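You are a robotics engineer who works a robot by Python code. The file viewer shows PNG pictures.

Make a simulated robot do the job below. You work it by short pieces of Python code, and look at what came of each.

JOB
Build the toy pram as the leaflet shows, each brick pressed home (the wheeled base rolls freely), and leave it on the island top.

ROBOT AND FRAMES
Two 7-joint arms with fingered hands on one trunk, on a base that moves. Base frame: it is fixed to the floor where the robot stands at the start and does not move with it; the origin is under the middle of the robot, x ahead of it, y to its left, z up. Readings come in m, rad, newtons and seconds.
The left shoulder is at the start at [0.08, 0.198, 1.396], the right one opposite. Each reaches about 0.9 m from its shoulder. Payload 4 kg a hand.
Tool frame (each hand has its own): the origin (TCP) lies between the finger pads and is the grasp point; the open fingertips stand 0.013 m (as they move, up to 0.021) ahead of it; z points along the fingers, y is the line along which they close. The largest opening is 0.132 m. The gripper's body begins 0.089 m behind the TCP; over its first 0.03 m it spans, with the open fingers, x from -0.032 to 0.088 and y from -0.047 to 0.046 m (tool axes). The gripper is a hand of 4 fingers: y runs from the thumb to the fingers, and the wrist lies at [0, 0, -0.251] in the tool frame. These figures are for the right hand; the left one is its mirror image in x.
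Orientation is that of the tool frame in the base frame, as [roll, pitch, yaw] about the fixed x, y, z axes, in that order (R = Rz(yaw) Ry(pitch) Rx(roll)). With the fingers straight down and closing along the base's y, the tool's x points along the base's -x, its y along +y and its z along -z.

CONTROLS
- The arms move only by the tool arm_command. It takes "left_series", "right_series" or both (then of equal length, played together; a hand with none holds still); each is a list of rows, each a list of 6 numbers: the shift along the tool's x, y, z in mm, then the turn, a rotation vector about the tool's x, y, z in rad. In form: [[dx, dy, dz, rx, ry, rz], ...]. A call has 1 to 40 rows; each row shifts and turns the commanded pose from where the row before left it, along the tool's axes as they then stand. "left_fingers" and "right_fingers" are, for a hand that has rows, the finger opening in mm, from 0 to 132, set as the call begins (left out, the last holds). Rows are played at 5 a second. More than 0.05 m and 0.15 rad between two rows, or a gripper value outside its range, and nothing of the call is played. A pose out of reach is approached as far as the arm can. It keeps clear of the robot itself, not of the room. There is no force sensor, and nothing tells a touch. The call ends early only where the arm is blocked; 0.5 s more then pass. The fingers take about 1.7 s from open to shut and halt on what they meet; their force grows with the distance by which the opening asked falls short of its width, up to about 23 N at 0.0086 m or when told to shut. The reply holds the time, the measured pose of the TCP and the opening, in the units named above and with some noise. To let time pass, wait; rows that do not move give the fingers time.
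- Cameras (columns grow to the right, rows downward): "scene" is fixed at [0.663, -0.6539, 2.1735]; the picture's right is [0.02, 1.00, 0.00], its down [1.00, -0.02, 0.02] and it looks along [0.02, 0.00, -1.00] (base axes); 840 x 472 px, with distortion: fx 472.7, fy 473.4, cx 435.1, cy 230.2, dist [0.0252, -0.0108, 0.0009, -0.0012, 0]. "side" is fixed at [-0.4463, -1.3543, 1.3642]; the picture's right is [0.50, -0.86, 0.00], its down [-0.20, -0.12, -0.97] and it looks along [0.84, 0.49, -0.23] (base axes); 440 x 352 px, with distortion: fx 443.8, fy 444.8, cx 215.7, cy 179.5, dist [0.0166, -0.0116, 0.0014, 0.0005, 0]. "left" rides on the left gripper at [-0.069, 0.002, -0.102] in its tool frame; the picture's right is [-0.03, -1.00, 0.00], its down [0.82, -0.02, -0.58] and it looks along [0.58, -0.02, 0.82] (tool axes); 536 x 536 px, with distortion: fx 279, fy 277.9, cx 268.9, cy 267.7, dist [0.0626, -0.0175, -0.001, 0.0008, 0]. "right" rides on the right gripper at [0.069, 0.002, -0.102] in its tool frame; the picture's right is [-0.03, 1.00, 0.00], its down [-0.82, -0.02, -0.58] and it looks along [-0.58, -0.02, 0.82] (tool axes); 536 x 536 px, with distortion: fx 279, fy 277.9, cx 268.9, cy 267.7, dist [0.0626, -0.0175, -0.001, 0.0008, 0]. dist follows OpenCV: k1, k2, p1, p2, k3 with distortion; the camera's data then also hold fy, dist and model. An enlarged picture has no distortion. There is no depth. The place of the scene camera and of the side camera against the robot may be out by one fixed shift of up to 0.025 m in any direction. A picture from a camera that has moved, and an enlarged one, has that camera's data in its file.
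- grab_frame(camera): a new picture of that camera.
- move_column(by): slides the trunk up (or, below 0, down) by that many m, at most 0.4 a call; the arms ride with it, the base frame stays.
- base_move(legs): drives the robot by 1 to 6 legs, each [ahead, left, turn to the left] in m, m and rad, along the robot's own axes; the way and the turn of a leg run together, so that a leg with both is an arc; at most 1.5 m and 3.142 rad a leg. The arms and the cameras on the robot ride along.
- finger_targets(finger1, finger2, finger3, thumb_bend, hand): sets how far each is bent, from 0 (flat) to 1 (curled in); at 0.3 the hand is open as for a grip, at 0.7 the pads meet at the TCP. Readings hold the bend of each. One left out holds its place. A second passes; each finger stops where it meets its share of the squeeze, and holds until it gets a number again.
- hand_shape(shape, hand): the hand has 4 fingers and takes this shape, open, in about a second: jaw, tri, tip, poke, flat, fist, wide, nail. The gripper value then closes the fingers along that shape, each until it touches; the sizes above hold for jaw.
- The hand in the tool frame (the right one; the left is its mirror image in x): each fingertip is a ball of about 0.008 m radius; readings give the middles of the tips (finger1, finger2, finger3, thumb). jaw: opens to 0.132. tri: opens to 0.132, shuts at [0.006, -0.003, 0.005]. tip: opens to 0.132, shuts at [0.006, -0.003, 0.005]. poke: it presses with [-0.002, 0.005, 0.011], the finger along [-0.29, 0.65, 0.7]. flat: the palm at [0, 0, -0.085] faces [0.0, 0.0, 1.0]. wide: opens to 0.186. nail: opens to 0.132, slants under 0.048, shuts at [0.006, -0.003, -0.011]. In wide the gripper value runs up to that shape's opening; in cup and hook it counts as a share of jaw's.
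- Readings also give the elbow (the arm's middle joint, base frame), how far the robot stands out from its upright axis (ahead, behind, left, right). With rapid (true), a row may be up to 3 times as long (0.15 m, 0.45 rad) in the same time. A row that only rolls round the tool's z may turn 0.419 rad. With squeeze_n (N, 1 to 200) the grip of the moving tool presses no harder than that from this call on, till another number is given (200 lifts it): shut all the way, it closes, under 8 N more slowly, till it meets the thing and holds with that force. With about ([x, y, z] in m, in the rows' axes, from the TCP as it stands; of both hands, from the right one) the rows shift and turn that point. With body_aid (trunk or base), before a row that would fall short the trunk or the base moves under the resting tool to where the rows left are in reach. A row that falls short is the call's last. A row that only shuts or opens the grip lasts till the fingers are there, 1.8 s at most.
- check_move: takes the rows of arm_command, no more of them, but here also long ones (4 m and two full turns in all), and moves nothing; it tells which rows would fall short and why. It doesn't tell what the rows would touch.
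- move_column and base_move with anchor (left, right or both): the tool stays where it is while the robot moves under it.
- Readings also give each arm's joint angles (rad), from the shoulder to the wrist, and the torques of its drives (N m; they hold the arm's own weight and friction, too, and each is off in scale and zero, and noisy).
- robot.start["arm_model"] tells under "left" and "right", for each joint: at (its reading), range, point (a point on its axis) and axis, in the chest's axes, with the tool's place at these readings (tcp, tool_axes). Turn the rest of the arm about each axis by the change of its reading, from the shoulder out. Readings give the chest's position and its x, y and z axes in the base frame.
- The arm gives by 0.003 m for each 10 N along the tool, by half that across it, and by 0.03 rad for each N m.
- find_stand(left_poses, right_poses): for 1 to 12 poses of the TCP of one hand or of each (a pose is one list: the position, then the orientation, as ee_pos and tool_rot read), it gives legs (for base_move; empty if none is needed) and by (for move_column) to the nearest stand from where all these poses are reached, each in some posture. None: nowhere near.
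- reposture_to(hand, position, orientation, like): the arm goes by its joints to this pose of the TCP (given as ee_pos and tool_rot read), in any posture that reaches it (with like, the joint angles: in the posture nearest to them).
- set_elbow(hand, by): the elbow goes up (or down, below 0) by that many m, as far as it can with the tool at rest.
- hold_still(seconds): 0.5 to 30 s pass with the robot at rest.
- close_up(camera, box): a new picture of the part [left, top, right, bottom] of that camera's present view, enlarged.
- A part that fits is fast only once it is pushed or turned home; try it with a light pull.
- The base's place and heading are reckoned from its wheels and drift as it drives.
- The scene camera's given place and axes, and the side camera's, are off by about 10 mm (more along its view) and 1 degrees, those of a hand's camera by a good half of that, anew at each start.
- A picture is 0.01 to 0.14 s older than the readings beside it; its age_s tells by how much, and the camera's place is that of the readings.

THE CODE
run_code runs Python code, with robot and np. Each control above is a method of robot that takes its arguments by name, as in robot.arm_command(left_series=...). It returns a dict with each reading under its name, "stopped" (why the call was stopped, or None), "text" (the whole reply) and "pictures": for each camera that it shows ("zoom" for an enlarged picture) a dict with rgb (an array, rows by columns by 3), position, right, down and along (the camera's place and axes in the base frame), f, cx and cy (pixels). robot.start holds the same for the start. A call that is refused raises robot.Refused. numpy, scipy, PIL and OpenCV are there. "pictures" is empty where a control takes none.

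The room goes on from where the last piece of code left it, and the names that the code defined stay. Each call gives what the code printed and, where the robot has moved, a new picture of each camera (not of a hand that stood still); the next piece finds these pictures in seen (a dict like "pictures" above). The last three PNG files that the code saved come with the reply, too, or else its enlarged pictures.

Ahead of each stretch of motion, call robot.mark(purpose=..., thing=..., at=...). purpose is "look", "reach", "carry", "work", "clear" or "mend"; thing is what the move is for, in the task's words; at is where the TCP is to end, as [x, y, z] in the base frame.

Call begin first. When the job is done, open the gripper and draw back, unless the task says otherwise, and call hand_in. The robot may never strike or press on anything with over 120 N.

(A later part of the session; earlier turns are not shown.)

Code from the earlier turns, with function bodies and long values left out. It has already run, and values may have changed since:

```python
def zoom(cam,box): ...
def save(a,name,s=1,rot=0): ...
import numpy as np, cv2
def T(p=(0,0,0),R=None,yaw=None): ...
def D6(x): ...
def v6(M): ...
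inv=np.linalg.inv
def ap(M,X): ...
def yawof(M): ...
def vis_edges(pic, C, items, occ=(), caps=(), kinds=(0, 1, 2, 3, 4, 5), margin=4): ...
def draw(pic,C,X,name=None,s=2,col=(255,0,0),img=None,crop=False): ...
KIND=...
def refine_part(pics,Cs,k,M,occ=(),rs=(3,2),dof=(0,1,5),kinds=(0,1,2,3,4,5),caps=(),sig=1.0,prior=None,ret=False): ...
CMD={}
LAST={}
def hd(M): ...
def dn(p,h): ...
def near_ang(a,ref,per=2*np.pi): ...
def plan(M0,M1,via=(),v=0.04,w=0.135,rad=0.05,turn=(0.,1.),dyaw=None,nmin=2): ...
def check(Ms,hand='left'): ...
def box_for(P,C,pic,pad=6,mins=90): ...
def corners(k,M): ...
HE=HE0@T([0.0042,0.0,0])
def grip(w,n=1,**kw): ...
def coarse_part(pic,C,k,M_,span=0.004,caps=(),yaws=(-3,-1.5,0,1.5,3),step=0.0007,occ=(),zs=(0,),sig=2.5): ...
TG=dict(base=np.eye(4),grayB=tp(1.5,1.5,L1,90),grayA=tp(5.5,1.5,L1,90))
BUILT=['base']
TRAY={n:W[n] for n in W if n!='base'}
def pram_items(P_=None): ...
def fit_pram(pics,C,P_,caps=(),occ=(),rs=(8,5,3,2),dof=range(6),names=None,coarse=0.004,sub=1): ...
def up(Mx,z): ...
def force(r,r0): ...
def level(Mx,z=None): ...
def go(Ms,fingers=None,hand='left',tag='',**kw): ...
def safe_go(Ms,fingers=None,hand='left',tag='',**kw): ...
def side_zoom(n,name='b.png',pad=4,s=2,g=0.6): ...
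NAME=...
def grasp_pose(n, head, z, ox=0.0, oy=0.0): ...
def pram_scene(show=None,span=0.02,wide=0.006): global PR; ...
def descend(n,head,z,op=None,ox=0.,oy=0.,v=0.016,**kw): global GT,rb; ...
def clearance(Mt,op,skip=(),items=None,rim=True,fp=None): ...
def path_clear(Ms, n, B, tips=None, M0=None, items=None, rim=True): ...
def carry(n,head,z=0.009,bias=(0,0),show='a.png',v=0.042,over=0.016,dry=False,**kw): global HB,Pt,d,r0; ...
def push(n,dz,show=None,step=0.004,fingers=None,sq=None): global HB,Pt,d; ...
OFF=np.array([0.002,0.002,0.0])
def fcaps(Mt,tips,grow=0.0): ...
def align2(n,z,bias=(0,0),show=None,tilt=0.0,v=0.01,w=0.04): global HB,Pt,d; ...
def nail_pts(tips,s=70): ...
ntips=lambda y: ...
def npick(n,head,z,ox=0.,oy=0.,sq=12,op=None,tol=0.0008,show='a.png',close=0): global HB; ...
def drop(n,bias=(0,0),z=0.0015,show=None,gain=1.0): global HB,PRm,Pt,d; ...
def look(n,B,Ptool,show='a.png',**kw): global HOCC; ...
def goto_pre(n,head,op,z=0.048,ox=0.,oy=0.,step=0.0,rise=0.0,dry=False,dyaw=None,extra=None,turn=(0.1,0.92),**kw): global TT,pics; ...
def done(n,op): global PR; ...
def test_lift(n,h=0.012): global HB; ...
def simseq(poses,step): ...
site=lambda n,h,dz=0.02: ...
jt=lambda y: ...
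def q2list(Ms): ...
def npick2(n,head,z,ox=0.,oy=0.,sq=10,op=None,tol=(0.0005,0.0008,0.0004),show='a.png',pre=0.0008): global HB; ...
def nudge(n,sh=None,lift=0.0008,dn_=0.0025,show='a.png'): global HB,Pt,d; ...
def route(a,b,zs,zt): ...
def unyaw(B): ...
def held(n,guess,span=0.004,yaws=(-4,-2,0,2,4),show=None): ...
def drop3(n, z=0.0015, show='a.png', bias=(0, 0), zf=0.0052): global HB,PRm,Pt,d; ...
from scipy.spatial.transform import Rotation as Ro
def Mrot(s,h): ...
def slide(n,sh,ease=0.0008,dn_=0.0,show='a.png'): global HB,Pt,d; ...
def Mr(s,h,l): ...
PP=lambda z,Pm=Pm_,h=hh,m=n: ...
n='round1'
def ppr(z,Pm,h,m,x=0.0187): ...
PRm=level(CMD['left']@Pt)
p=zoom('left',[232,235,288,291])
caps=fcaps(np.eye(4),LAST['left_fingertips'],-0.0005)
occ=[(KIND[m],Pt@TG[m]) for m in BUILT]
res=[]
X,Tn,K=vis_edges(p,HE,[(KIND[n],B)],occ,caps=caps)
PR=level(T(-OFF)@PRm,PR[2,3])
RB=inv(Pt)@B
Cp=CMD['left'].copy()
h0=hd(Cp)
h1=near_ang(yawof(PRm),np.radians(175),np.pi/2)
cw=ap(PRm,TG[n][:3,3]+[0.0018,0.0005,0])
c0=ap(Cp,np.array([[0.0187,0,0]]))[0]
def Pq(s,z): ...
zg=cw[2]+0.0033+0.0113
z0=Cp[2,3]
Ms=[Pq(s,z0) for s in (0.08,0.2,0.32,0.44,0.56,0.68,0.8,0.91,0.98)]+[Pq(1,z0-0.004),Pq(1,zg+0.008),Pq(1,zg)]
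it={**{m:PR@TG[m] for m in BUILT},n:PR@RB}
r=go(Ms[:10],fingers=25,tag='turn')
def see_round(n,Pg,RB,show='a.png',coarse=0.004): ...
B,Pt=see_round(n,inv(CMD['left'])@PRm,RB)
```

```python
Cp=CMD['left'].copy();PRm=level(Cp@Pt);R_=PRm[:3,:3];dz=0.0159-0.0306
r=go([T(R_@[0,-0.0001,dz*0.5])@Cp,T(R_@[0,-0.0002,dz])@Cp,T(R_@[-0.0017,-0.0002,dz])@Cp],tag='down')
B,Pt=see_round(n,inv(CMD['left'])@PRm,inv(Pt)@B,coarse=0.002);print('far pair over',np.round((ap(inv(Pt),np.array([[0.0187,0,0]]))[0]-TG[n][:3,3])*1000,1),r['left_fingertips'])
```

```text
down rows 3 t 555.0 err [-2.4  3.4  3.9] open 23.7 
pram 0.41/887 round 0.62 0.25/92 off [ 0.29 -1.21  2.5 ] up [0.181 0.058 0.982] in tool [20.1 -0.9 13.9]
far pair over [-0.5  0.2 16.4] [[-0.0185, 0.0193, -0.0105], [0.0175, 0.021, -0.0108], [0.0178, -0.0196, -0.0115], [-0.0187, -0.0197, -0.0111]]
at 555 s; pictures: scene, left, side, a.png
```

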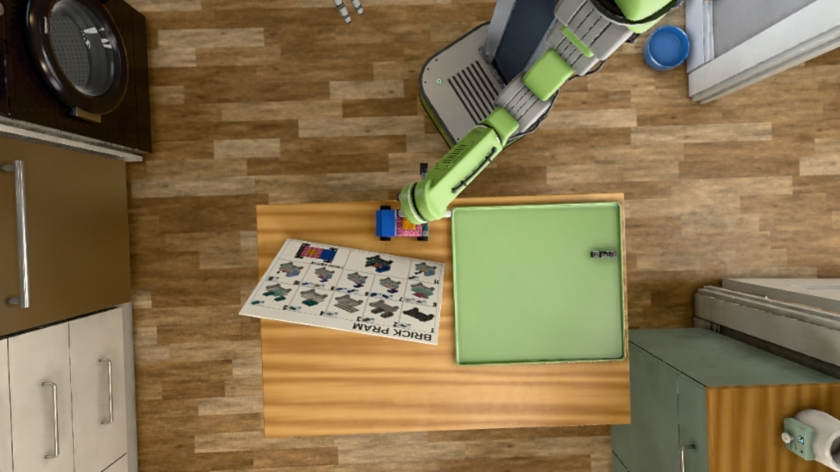

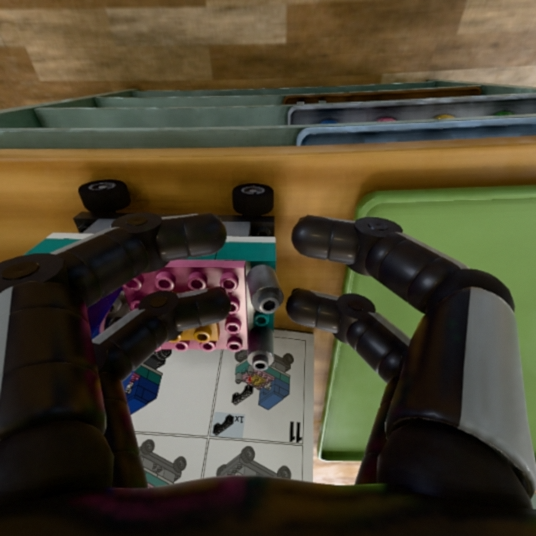

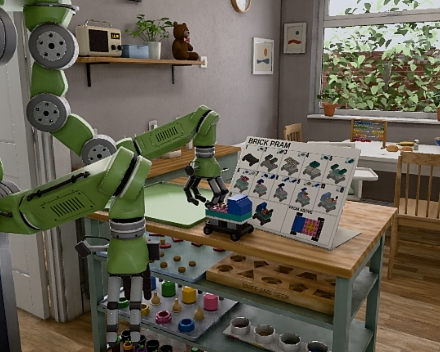

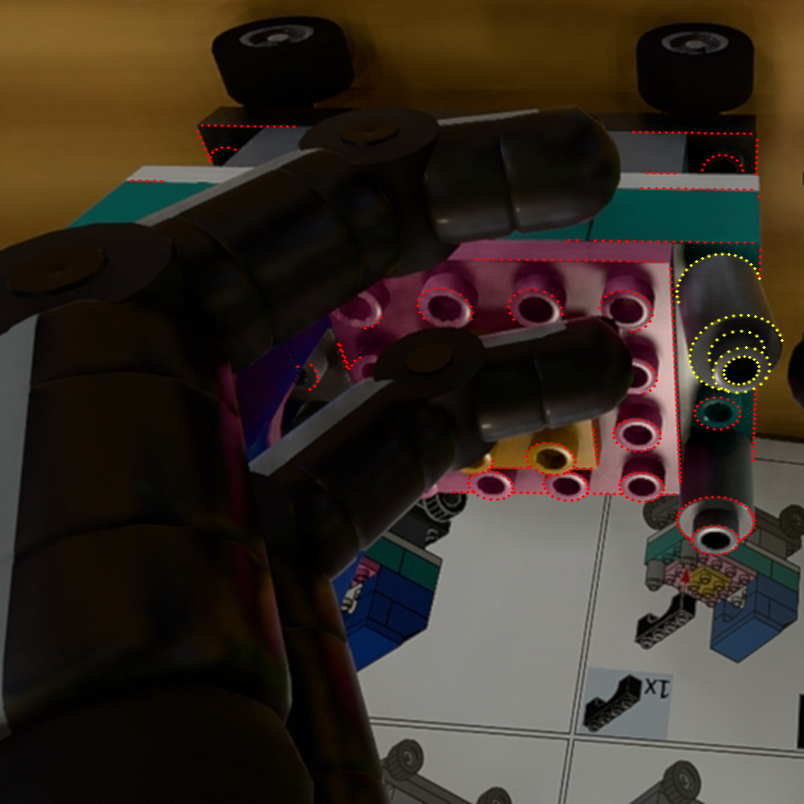

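```python
rp=dict(r);r=grip(0,squeeze_n=6);print(force(r,rp),r['left_fingertips'],r['left_opening'])
RB=T(TG[n][:3,3]+[0,0,0.0035])@D6(np.array([0,0,0,-0.03,0.03,0]))
B,Pt=see_round(n,Pt,RB,coarse=0.003);print('give/roll',np.round(v6(inv(PRm)@CMD['left']@Pt)*1000,1))
PR=level(T(-OFF)@CMD['left']@Pt,PR[2,3]);side_zoom(n,s=2.4,pad=4)
```

```text
grip 0 rows 1 t 556.9 err [-3.6  3.9  5.5] open 2.2 
0.3 [[-0.0176, 0.0049, -0.0102], [0.019, 0.0134, -0.0109], [0.018, -0.013, -0.0101], [-0.0177, -0.0076, -0.0117]] 0.0022
pram 0.42/661 round 0.08 0.22/15 off [0.04 0.91 6.02] up [0.002 0.015 1.   ] in tool [18.1  4.3 10.7]
give/roll [-3.8  0.4 -0.9  6.2 -8.   2.9]
at 557 s; pictures: scene, left, side, a.png, b.png
```

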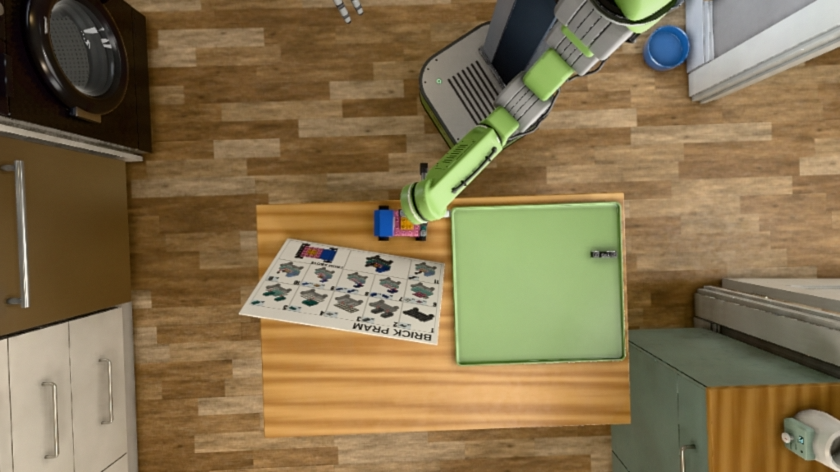

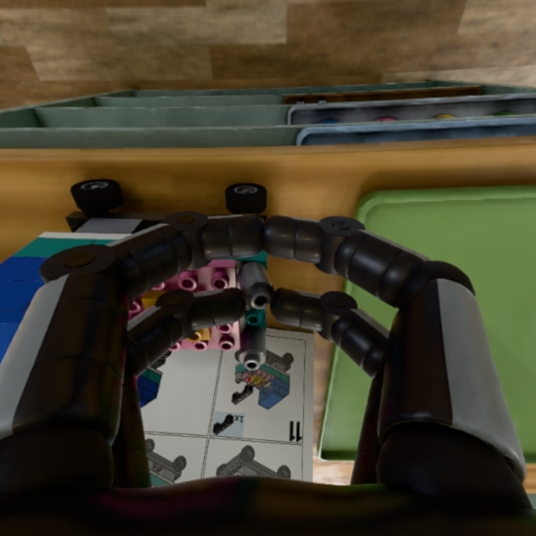

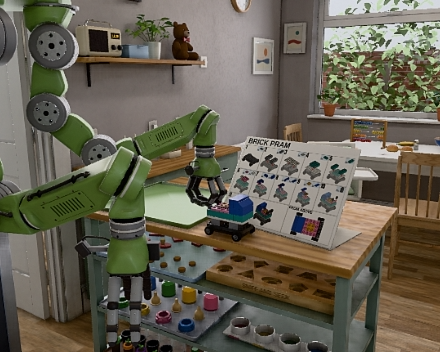

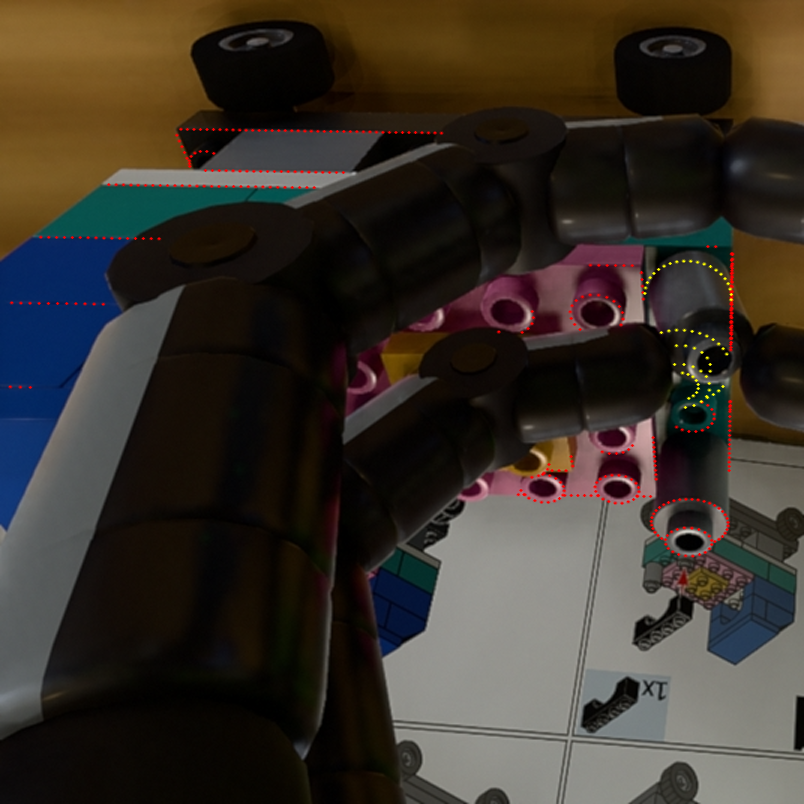

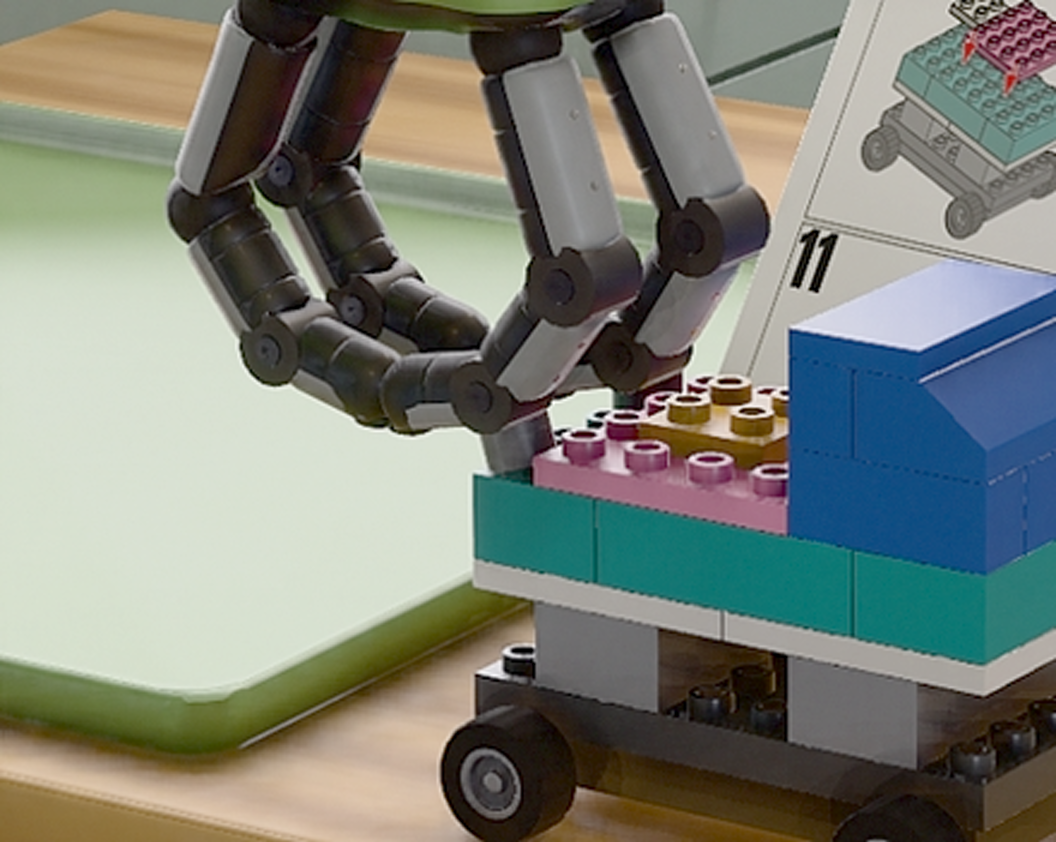

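```python
def fit_round(n,Pt,aus=range(-4,25,4),avs=(-6,0,6),zs=(0.001,0.003),box=None,show='a.png',g=0.5):
    f=robot.grab_frame(camera='left')['pictures']['left'];p=zoom('left',box or box_for(corners(KIND[n],Pt@TG[n]@T([0,0,0.002])),HE,f,pad=12));caps=fcaps(np.eye(4),LAST['left_fingertips'],-0.002)
    occ=[(KIND[m],Pt@TG[m]) for m in BUILT if m!=n];res=[]
    for z in zs:
      for au in aus:
        for av in avs:
            gg=Pt@T(TG[n][:3,3]+[0,0,z])@D6(np.array([0,0,0,np.radians(av),np.radians(au),0]))
            s_,B=coarse_part(p,HE,KIND[n],gg,0.0008,caps,(0,),0.0004,occ,zs=(-.0007,0,.0007));res.append((s_,au,av,z,B))
    res.sort(key=lambda x:-x[0]);print([(round(float(s),2),a,b,z) for s,a,b,z,_ in res[:5]]);out=[]
    for s_,au,av,z,B in res[:4]:
        B,e_,N_=refine_part([p],[HE],KIND[n],B,occ,rs=(8,5,4,3,2),dof=range(5),caps=caps);Q=inv(Pt)@B;print(round(e_,2),N_,np.round((Q[:3,3]-TG[n][:3,3])*1000,2),np.round(Q[:3,2],3));out.append((N_/(0.2+e_),B))
    B=max(out,key=lambda x:x[0])[1];pp=dict(p);pp['rgb']=(255*(p['rgb']/255.)**g).astype(np.uint8)
    X,Tn,K=vis_edges(p,HE,[(KIND[n],B)],occ,caps=caps);draw(pp,HE,X,show,1.6);return B
B=fit_round(n,Pt)
```

```text
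[(0.58, 12, -6, 0.001), (0.56, 12, -6, 0.003), (0.52, 16, -6, 0.003), (0.52, 16, 0, 0.001), (0.51, 12, 0, 0.001)]
0.42 69 [ 0.01 -1.29  0.53] [0.234 0.099 0.967]
0.42 69 [ 0.01 -1.29  0.53] [0.234 0.099 0.967]
0.4 69 [ 0.01 -1.29  0.52] [0.234 0.099 0.967]
0.53 59 [-0.41  1.16  2.06] [0.252 0.047 0.967]
at 557 s; pictures: a.png
```

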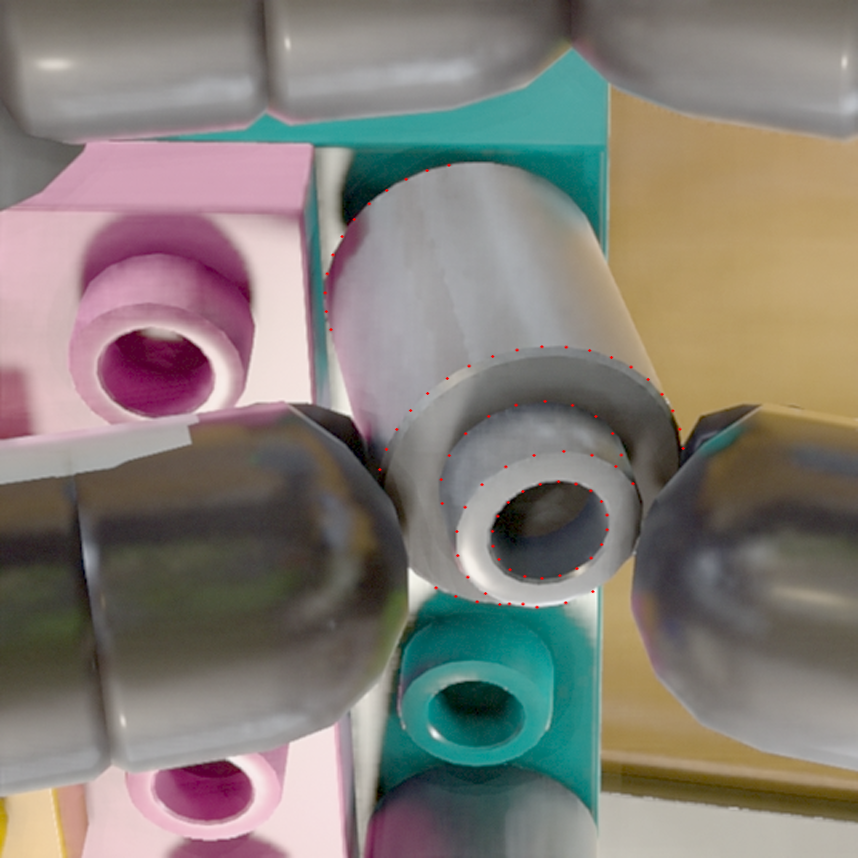

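```python
Cp=CMD['left'].copy();r0=rp
r=go([Cp,up(Cp,-0.0015),up(Cp,-0.003),up(Cp,-0.0045),up(Cp,-0.006)],fingers=0,squeeze_n=12,tag='push');print(force(r,r0),r['left_fingertips'])
q=zoom('left',[40,170,300,400]);caps=fcaps(np.eye(4),LAST['left_fingertips'],-0.0005)
Pt,e_,N_,_=fit_pram([q],HE,T([0,-0.002,-0.003])@Pt,caps,[(KIND[n],Pt@TG[n])],coarse=0.005,rs=(8,5,3,2));print(e_,N_,'give/roll',np.round(v6(inv(PRm)@CMD['left']@Pt)*1000,1))
B=fit_round(n,Pt,aus=range(0,17,4),avs=(-6,-3,0),zs=(0,0.0015))
PR=level(T(-OFF)@CMD['left']@Pt,PR[2,3]);side_zoom(n,s=2.4,pad=4)
```

```text
push rows 5 t 558.5 err [-2.4  3.4  7.1] open 3.2 
7.7 [[-0.0184, 0.0045, -0.0109], [0.0179, 0.0137, -0.0124], [0.018, -0.0133, -0.0122], [-0.0184, -0.007, -0.011]]
0.41305060647141123 586 give/roll [-1.8  0.9 -4.6 10.9 -9.4  1.8]
[(0.56, 8, -3, 0.0015), (0.56, 4, -3, 0.0015), (0.55, 8, -3, 0), (0.54, 4, -3, 0), (0.51, 8, -6, 0.0015)]
0.3 62 [-0.23 -0.72  0.16] [0.119 0.092 0.989]
0.27 65 [-0.   -1.18 -0.07] [0.109 0.103 0.989]
0.37 64 [-0.49 -0.54  0.31] [0.13  0.088 0.988]
0.29 64 [-0.   -1.21 -0.08] [0.109 0.104 0.989]
at 559 s; pictures: scene, side, a.png, b.png
```

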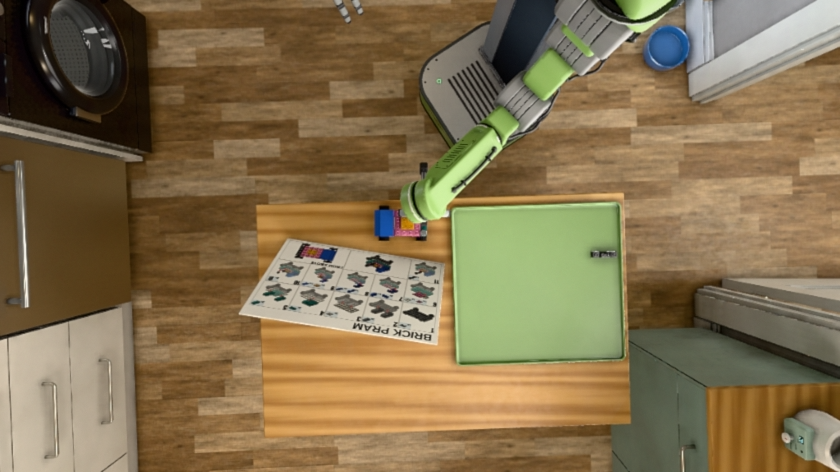

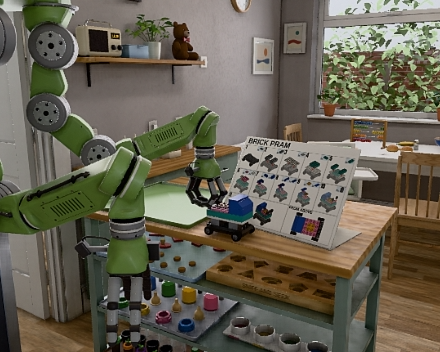

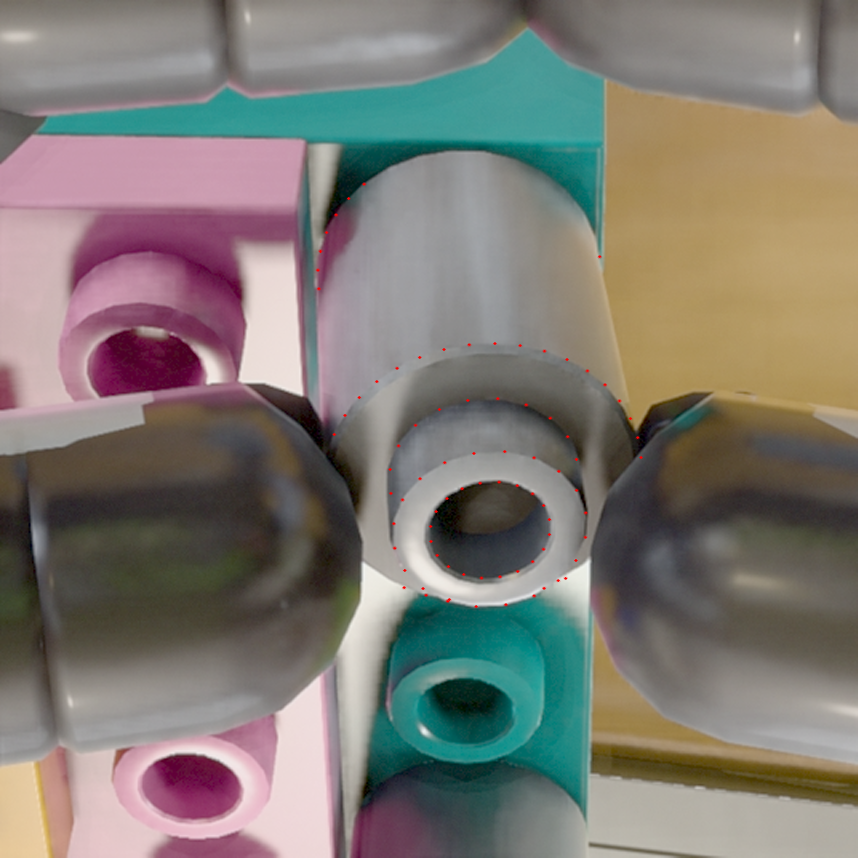

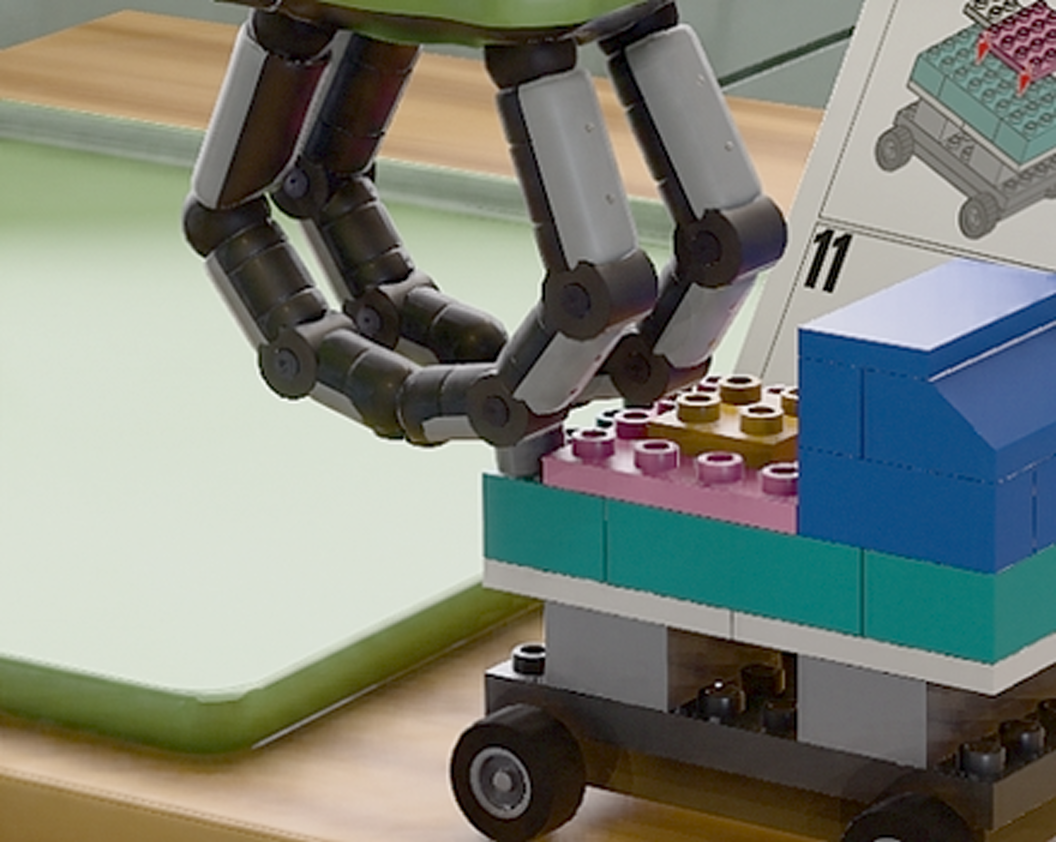

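```python
Cp=CMD['left'].copy();Pm=level(Cp@Pt,PRm[2,3]);R_=Pm[:3,:3];c=ap(Cp,np.array([[0.0183,0,-0.005]]))[0]
def Mx(s):
    Rm=np.eye(4);Rm[:3,:3]=Ro.from_rotvec(R_@[0,-0.10*s,0]).as_matrix();return T(c+R_@[0,-0.0026*s,-0.0008*s])@Rm@T(-c)@Cp
Ms=[Mx(s) for s in (0.25,0.5,0.75,1)];r=safe_go(Ms,tag='right it');print(force(r,r0),r['left_fingertips'])
Pg=inv(CMD['left'])@Cp@Pt@T([0.002,0,0]);q=zoom('left',[40,170,300,400]);caps=fcaps(np.eye(4),LAST['left_fingertips'],-0.0005)
Pt,e_,N_,_=fit_pram([q],HE,Pg,caps,[(KIND[n],Pg@TG[n])],coarse=0.005,rs=(8,5,3,2));print(e_,N_,'give/roll',np.round(v6(inv(PRm)@CMD['left']@Pt)*1000,1))
B=fit_round(n,Pt,aus=range(-3,10,3),avs=(-6,-3,0,3),zs=(0,0.001))
PR=level(T(-OFF)@CMD['left']@Pt,PR[2,3]);side_zoom(n,s=2.4,pad=4)
```

```text
right it rows 4 t 559.7 err [-4.   2.6  6.8] open 3.1 
5.1 [[-0.0184, 0.0045, -0.0109], [0.0179, 0.0137, -0.0124], [0.018, -0.0133, -0.0122], [-0.0184, -0.007, -0.011]]
0.39673232214762144 579 give/roll [  0.3  -0.2  -4.1   8.4 -12.1  -0.9]
[(0.55, 3, 3, 0), (0.54, 0, 0, 0.001), (0.53, 0, 3, 0), (0.53, 3, 0, 0), (0.52, 0, 0, 0)]
0.28 61 [ 0.29 -1.36 -1.38] [-0.     0.014  1.   ]
0.26 58 [ 0.3  -1.4  -1.41] [-0.     0.014  1.   ]
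0.28 59 [ 0.29 -1.39 -1.39] [-0.     0.015  1.   ]
0.26 58 [ 0.3  -1.4  -1.41] [-0.     0.014  1.   ]
at 560 s; pictures: scene, left, side, a.png, b.png
```

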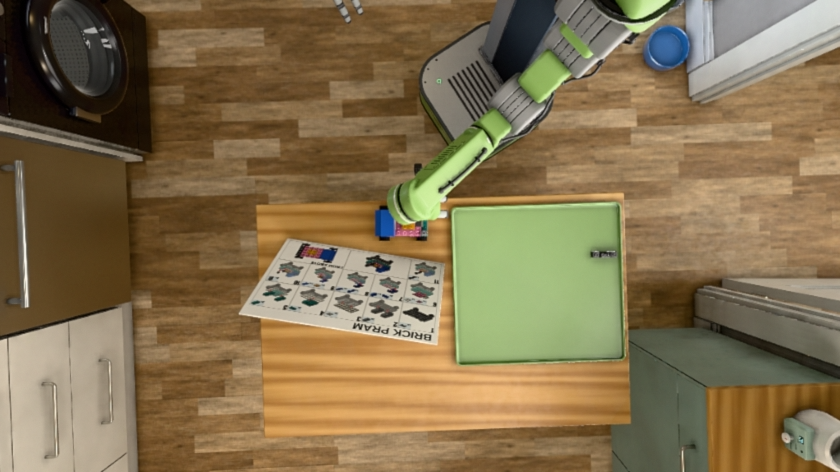

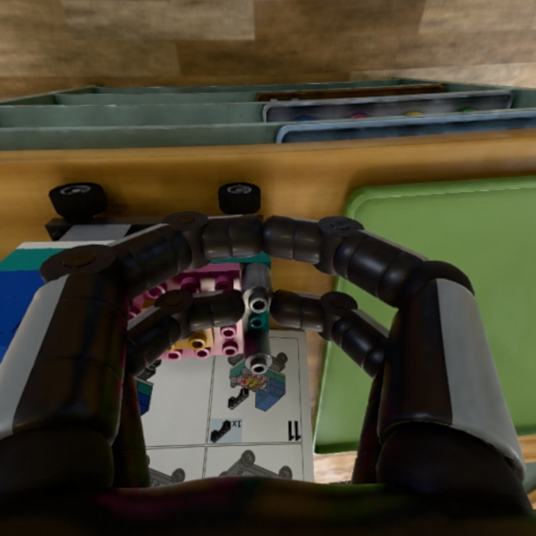

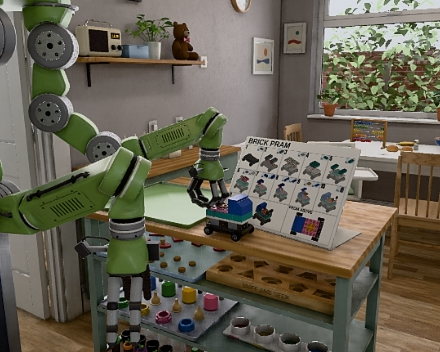

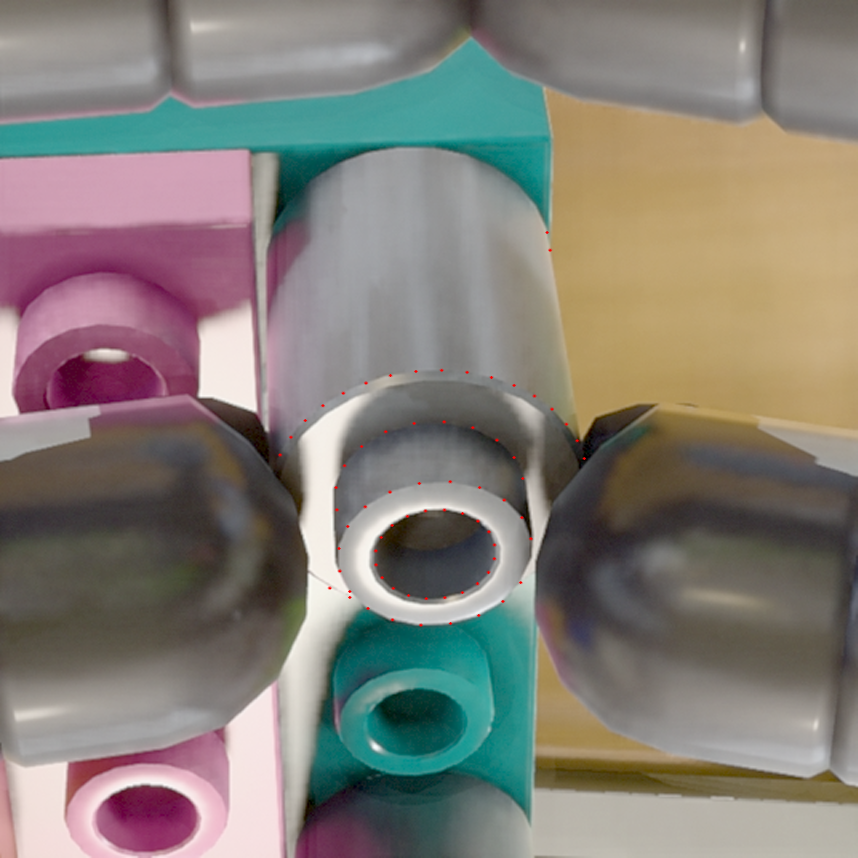

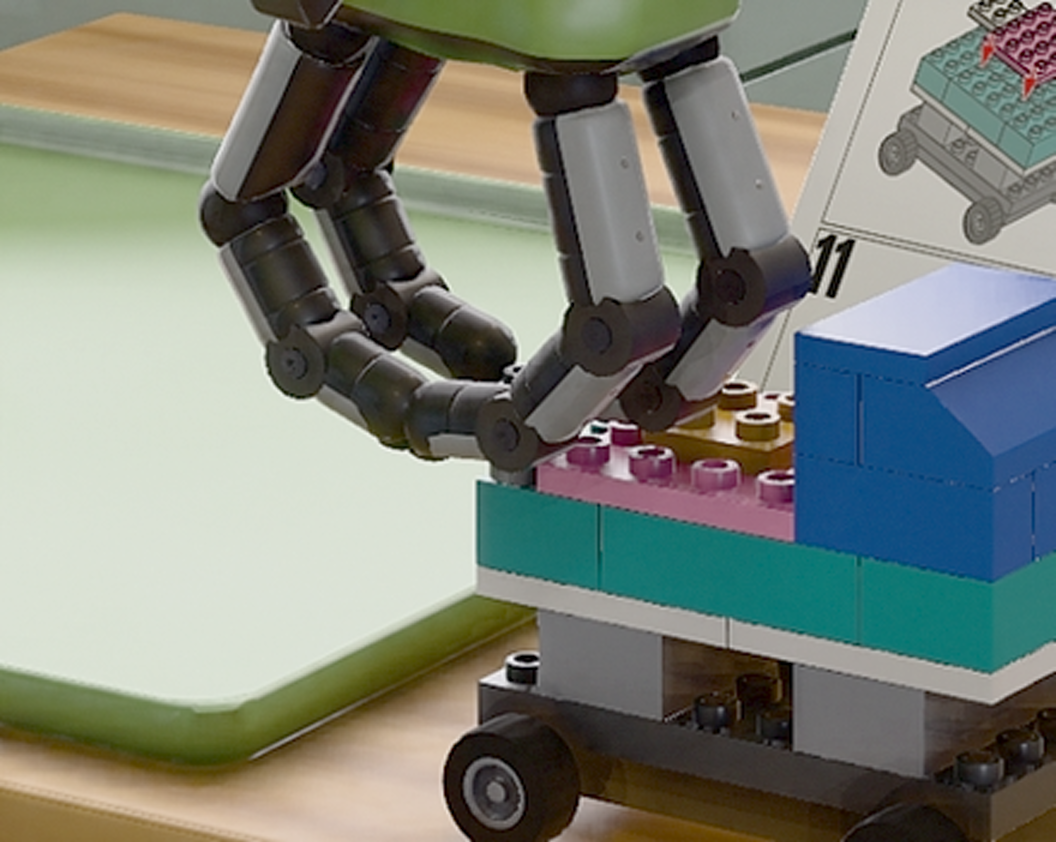

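```python
Cp=CMD['left'].copy();r=go([up(Cp,-0.0016)],tag='press');print(force(r,r0))
Pm=T([0,0,0.0041])@Cp@Pt;Pm=level(Pm,PRm[2,3]);PRm=Pm
C1=up(Cp,0.0032);e=dn(ap(Pm,TG[n][:3,3]+[0.002,0,0.034]),near_ang(yawof(Pm),np.radians(175),np.pi/2))@T([-0.0187,0,0])
robot.mark(purpose='clear',thing=NAME[n],at=[float(v) for v in e[:3,3]])
r=go([C1],tag='unload');r=go([C1],fingers=20,tag='open',squeeze_n=200);print(r['left_fingertips'])
r=go([up(C1,0.004)]+plan(up(C1,0.010),e,v=0.01,nmin=3),fingers=24,tag='rise')
RB=T(TG[n][:3,3]);B,Pt=see_round(n,inv(CMD['left'])@PRm,RB,coarse=0.005)
BUILT.append(n);TRAY.pop(n,None);PRm=level(CMD['left']@Pt);PR=level(T(-OFF)@PRm,PR[2,3])
B=fit_round(n,Pt,aus=(-3,0,3),avs=(-3,0,3),zs=(0,),show='c.png');B=fit_round('round2',Pt,aus=(-3,0,3),avs=(-3,0,3),zs=(0,),show='d.png')
side_zoom(n,s=2.4,pad=4)
```

```text
press rows 1 t 560.3 err [-4.   2.9  8.2] open 3.2 
5.8
unload rows 1 t 561.0 err [-4.   4.   4.8] open 2.7 
open rows 1 t 562.4 err [-4.   4.4  3.1] open 19.8 
[[-0.018, 0.018, -0.0108], [0.0181, 0.0185, -0.01], [0.0188, -0.0185, -0.0115], [-0.0184, -0.0184, -0.0101]]
rise rows 4 t 563.4 err [-4.1  3.6  3.3] open 23.1 
pram 0.42/921 round 0.48 0.49/60 off [ 0.21 -1.9  -3.58] up [-0.018 -0.042  0.999] in tool [20.8  1.9 37.9]
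[(0.52, 0, 3, 0), (0.5, 3, 3, 0), (0.48, 0, 0, 0), (0.46, 3, 0, 0), (0.41, -3, 3, 0)]
0.43 62 [ 0.1  -1.62 -3.49] [-0.013 -0.053  0.999]
0.56 59 [-0.43  0.63 -1.39] [ 0.033 -0.086  0.996]
0.45 64 [ 0.24 -1.27 -3.19] [-0.019 -0.059  0.998]
0.62 58 [-0.33  0.41 -1.51] [ 0.028 -0.083  0.996]
[(0.63, 0, 0, 0), (0.6, 3, 0, 0), (0.6, 3, 3, 0), (0.59, 0, 3, 0), (0.54, 0, -3, 0)]
0.23 75 [ 0.14 -1.05 -0.74] [-0.     0.004  1.   ]
0.22 76 [ 0.14 -1.1  -0.78] [-0.     0.004  1.   ]
0.22 75 [ 0.12 -1.29 -0.9 ] [0.    0.006 1.   ]
0.22 75 [ 0.13 -1.05 -0.74] [-0.     0.004  1.   ]
at 563 s; pictures: scene, left, side, c.png, d.png, b.png
```

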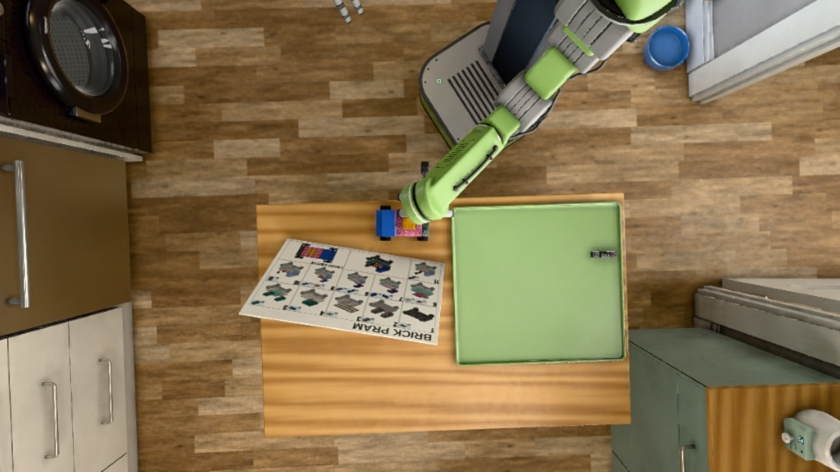

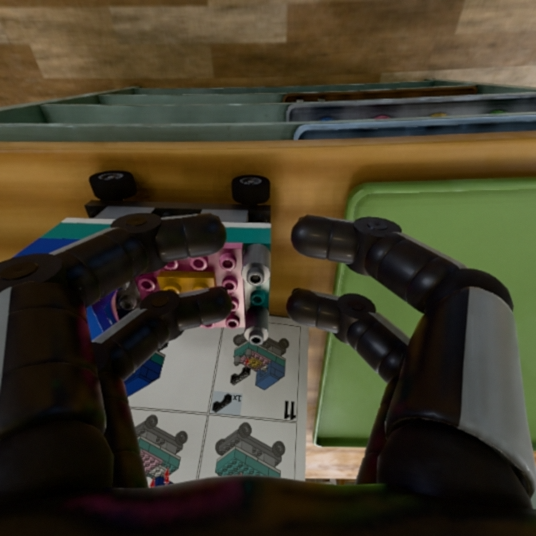

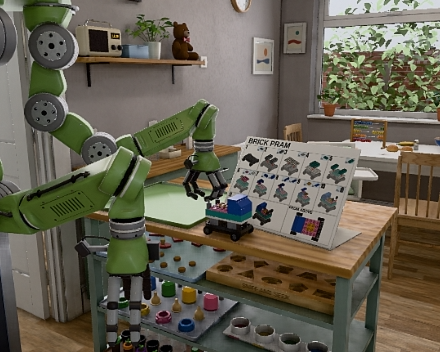

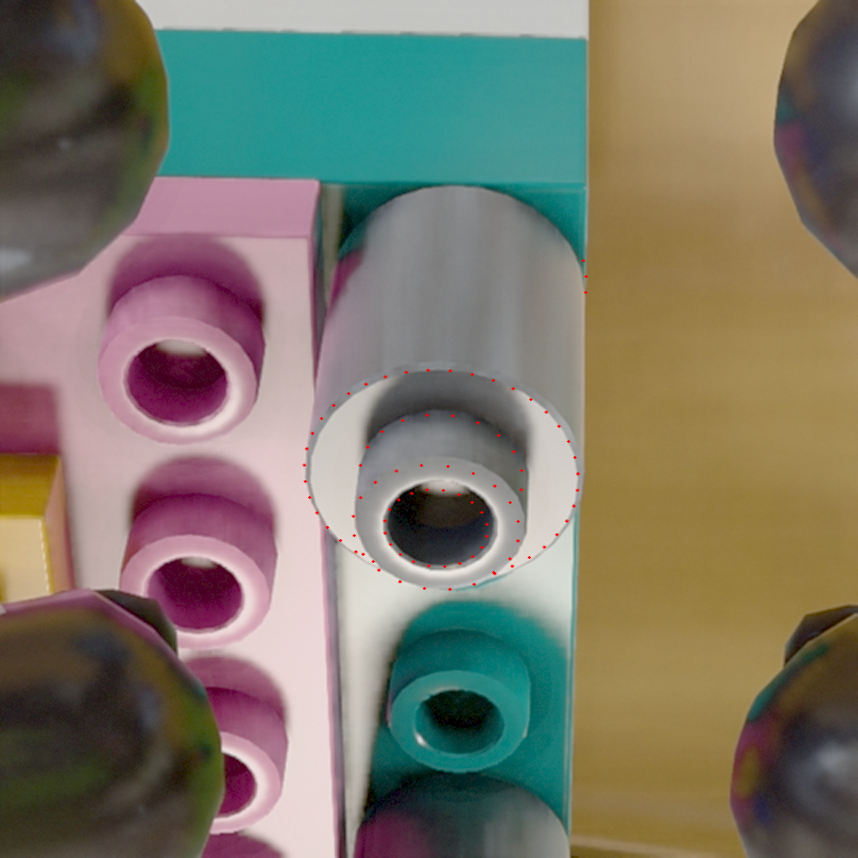

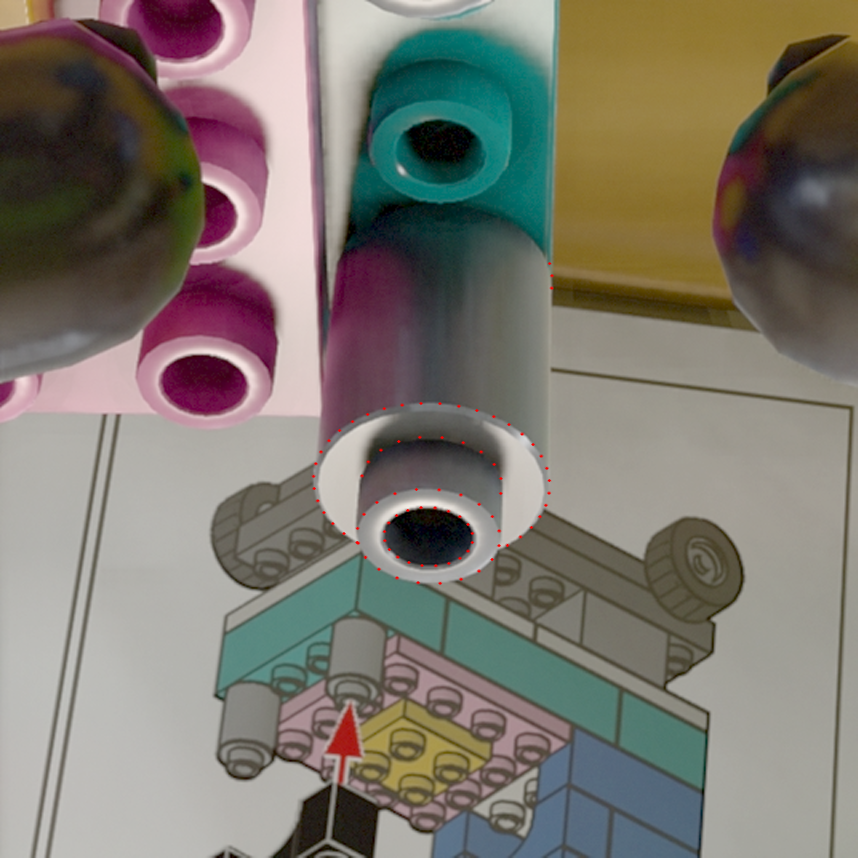

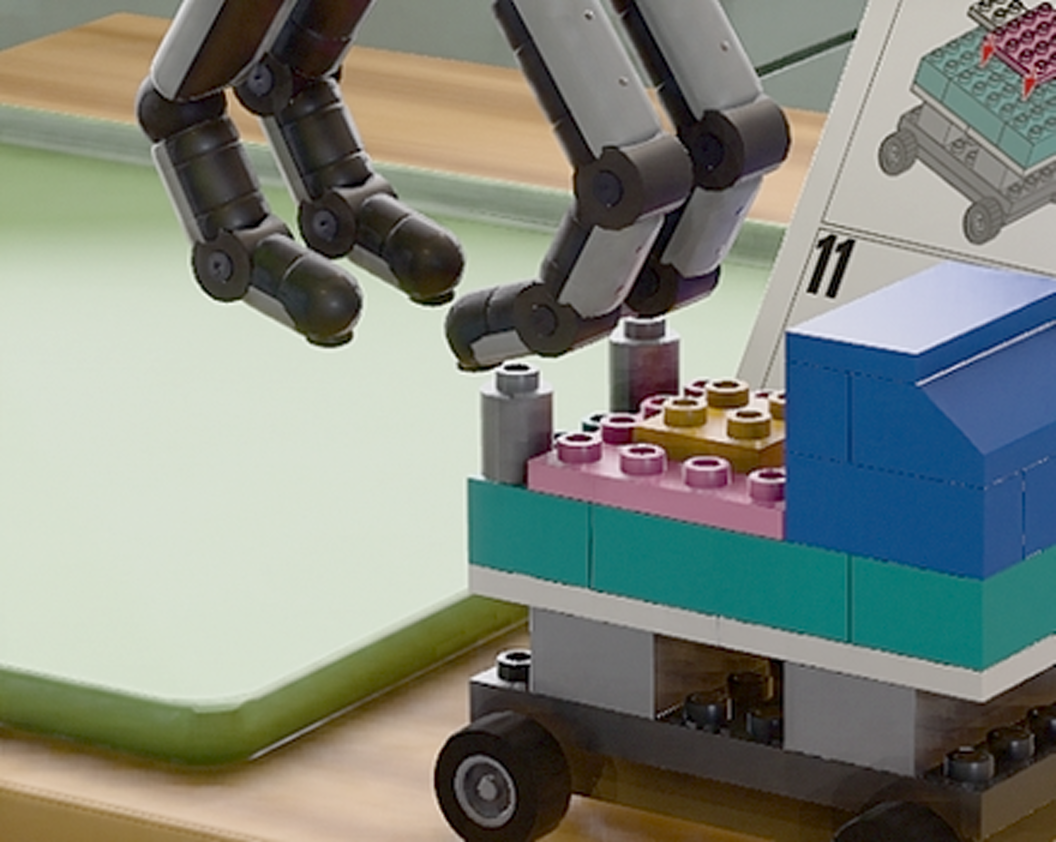

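```python
import inspect
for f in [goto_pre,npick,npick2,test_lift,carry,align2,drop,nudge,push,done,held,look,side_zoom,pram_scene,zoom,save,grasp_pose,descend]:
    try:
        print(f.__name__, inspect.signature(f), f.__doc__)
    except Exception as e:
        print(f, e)
print(TRAY['blackarch'], TG['blackarch'], KIND['blackarch'], NAME['blackarch'])
print(TRAY.get('bluearch'), TG['bluearch'], KIND['bluearch'])
print(BUILT)
print(PR)
r=robot.grab_frame(camera='scene')
print(r['text'][:1500])
```

```text
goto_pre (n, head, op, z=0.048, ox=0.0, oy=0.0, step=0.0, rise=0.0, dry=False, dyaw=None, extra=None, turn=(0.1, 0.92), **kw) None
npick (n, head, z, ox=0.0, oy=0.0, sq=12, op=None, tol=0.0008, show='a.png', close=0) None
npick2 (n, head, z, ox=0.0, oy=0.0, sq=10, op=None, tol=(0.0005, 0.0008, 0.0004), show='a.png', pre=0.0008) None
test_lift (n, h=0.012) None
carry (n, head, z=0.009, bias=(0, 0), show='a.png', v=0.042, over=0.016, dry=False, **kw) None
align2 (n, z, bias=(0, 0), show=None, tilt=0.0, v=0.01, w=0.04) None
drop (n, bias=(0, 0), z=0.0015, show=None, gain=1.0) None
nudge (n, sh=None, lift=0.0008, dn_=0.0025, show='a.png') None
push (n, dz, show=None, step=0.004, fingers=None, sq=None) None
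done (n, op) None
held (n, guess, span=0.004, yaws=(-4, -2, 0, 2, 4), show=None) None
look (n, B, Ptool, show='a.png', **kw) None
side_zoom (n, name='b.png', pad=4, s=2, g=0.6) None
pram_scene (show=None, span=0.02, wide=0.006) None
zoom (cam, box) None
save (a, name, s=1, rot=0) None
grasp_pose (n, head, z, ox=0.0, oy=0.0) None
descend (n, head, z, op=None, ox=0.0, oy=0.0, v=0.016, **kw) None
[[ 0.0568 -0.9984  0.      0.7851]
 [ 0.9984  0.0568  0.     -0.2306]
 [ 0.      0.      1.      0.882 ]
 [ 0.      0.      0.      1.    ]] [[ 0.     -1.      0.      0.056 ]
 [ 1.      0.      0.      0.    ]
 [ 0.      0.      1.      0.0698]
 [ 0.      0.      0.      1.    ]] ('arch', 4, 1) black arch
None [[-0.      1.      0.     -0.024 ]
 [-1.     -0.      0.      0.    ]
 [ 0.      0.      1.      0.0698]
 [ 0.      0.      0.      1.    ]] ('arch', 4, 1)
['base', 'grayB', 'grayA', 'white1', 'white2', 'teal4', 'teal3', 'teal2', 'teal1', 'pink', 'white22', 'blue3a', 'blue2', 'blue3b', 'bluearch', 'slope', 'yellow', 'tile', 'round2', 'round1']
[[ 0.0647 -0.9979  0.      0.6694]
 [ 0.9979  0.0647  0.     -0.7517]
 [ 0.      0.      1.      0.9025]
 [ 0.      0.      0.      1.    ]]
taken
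at 563 s; pictures: none, as the robot has not moved
```

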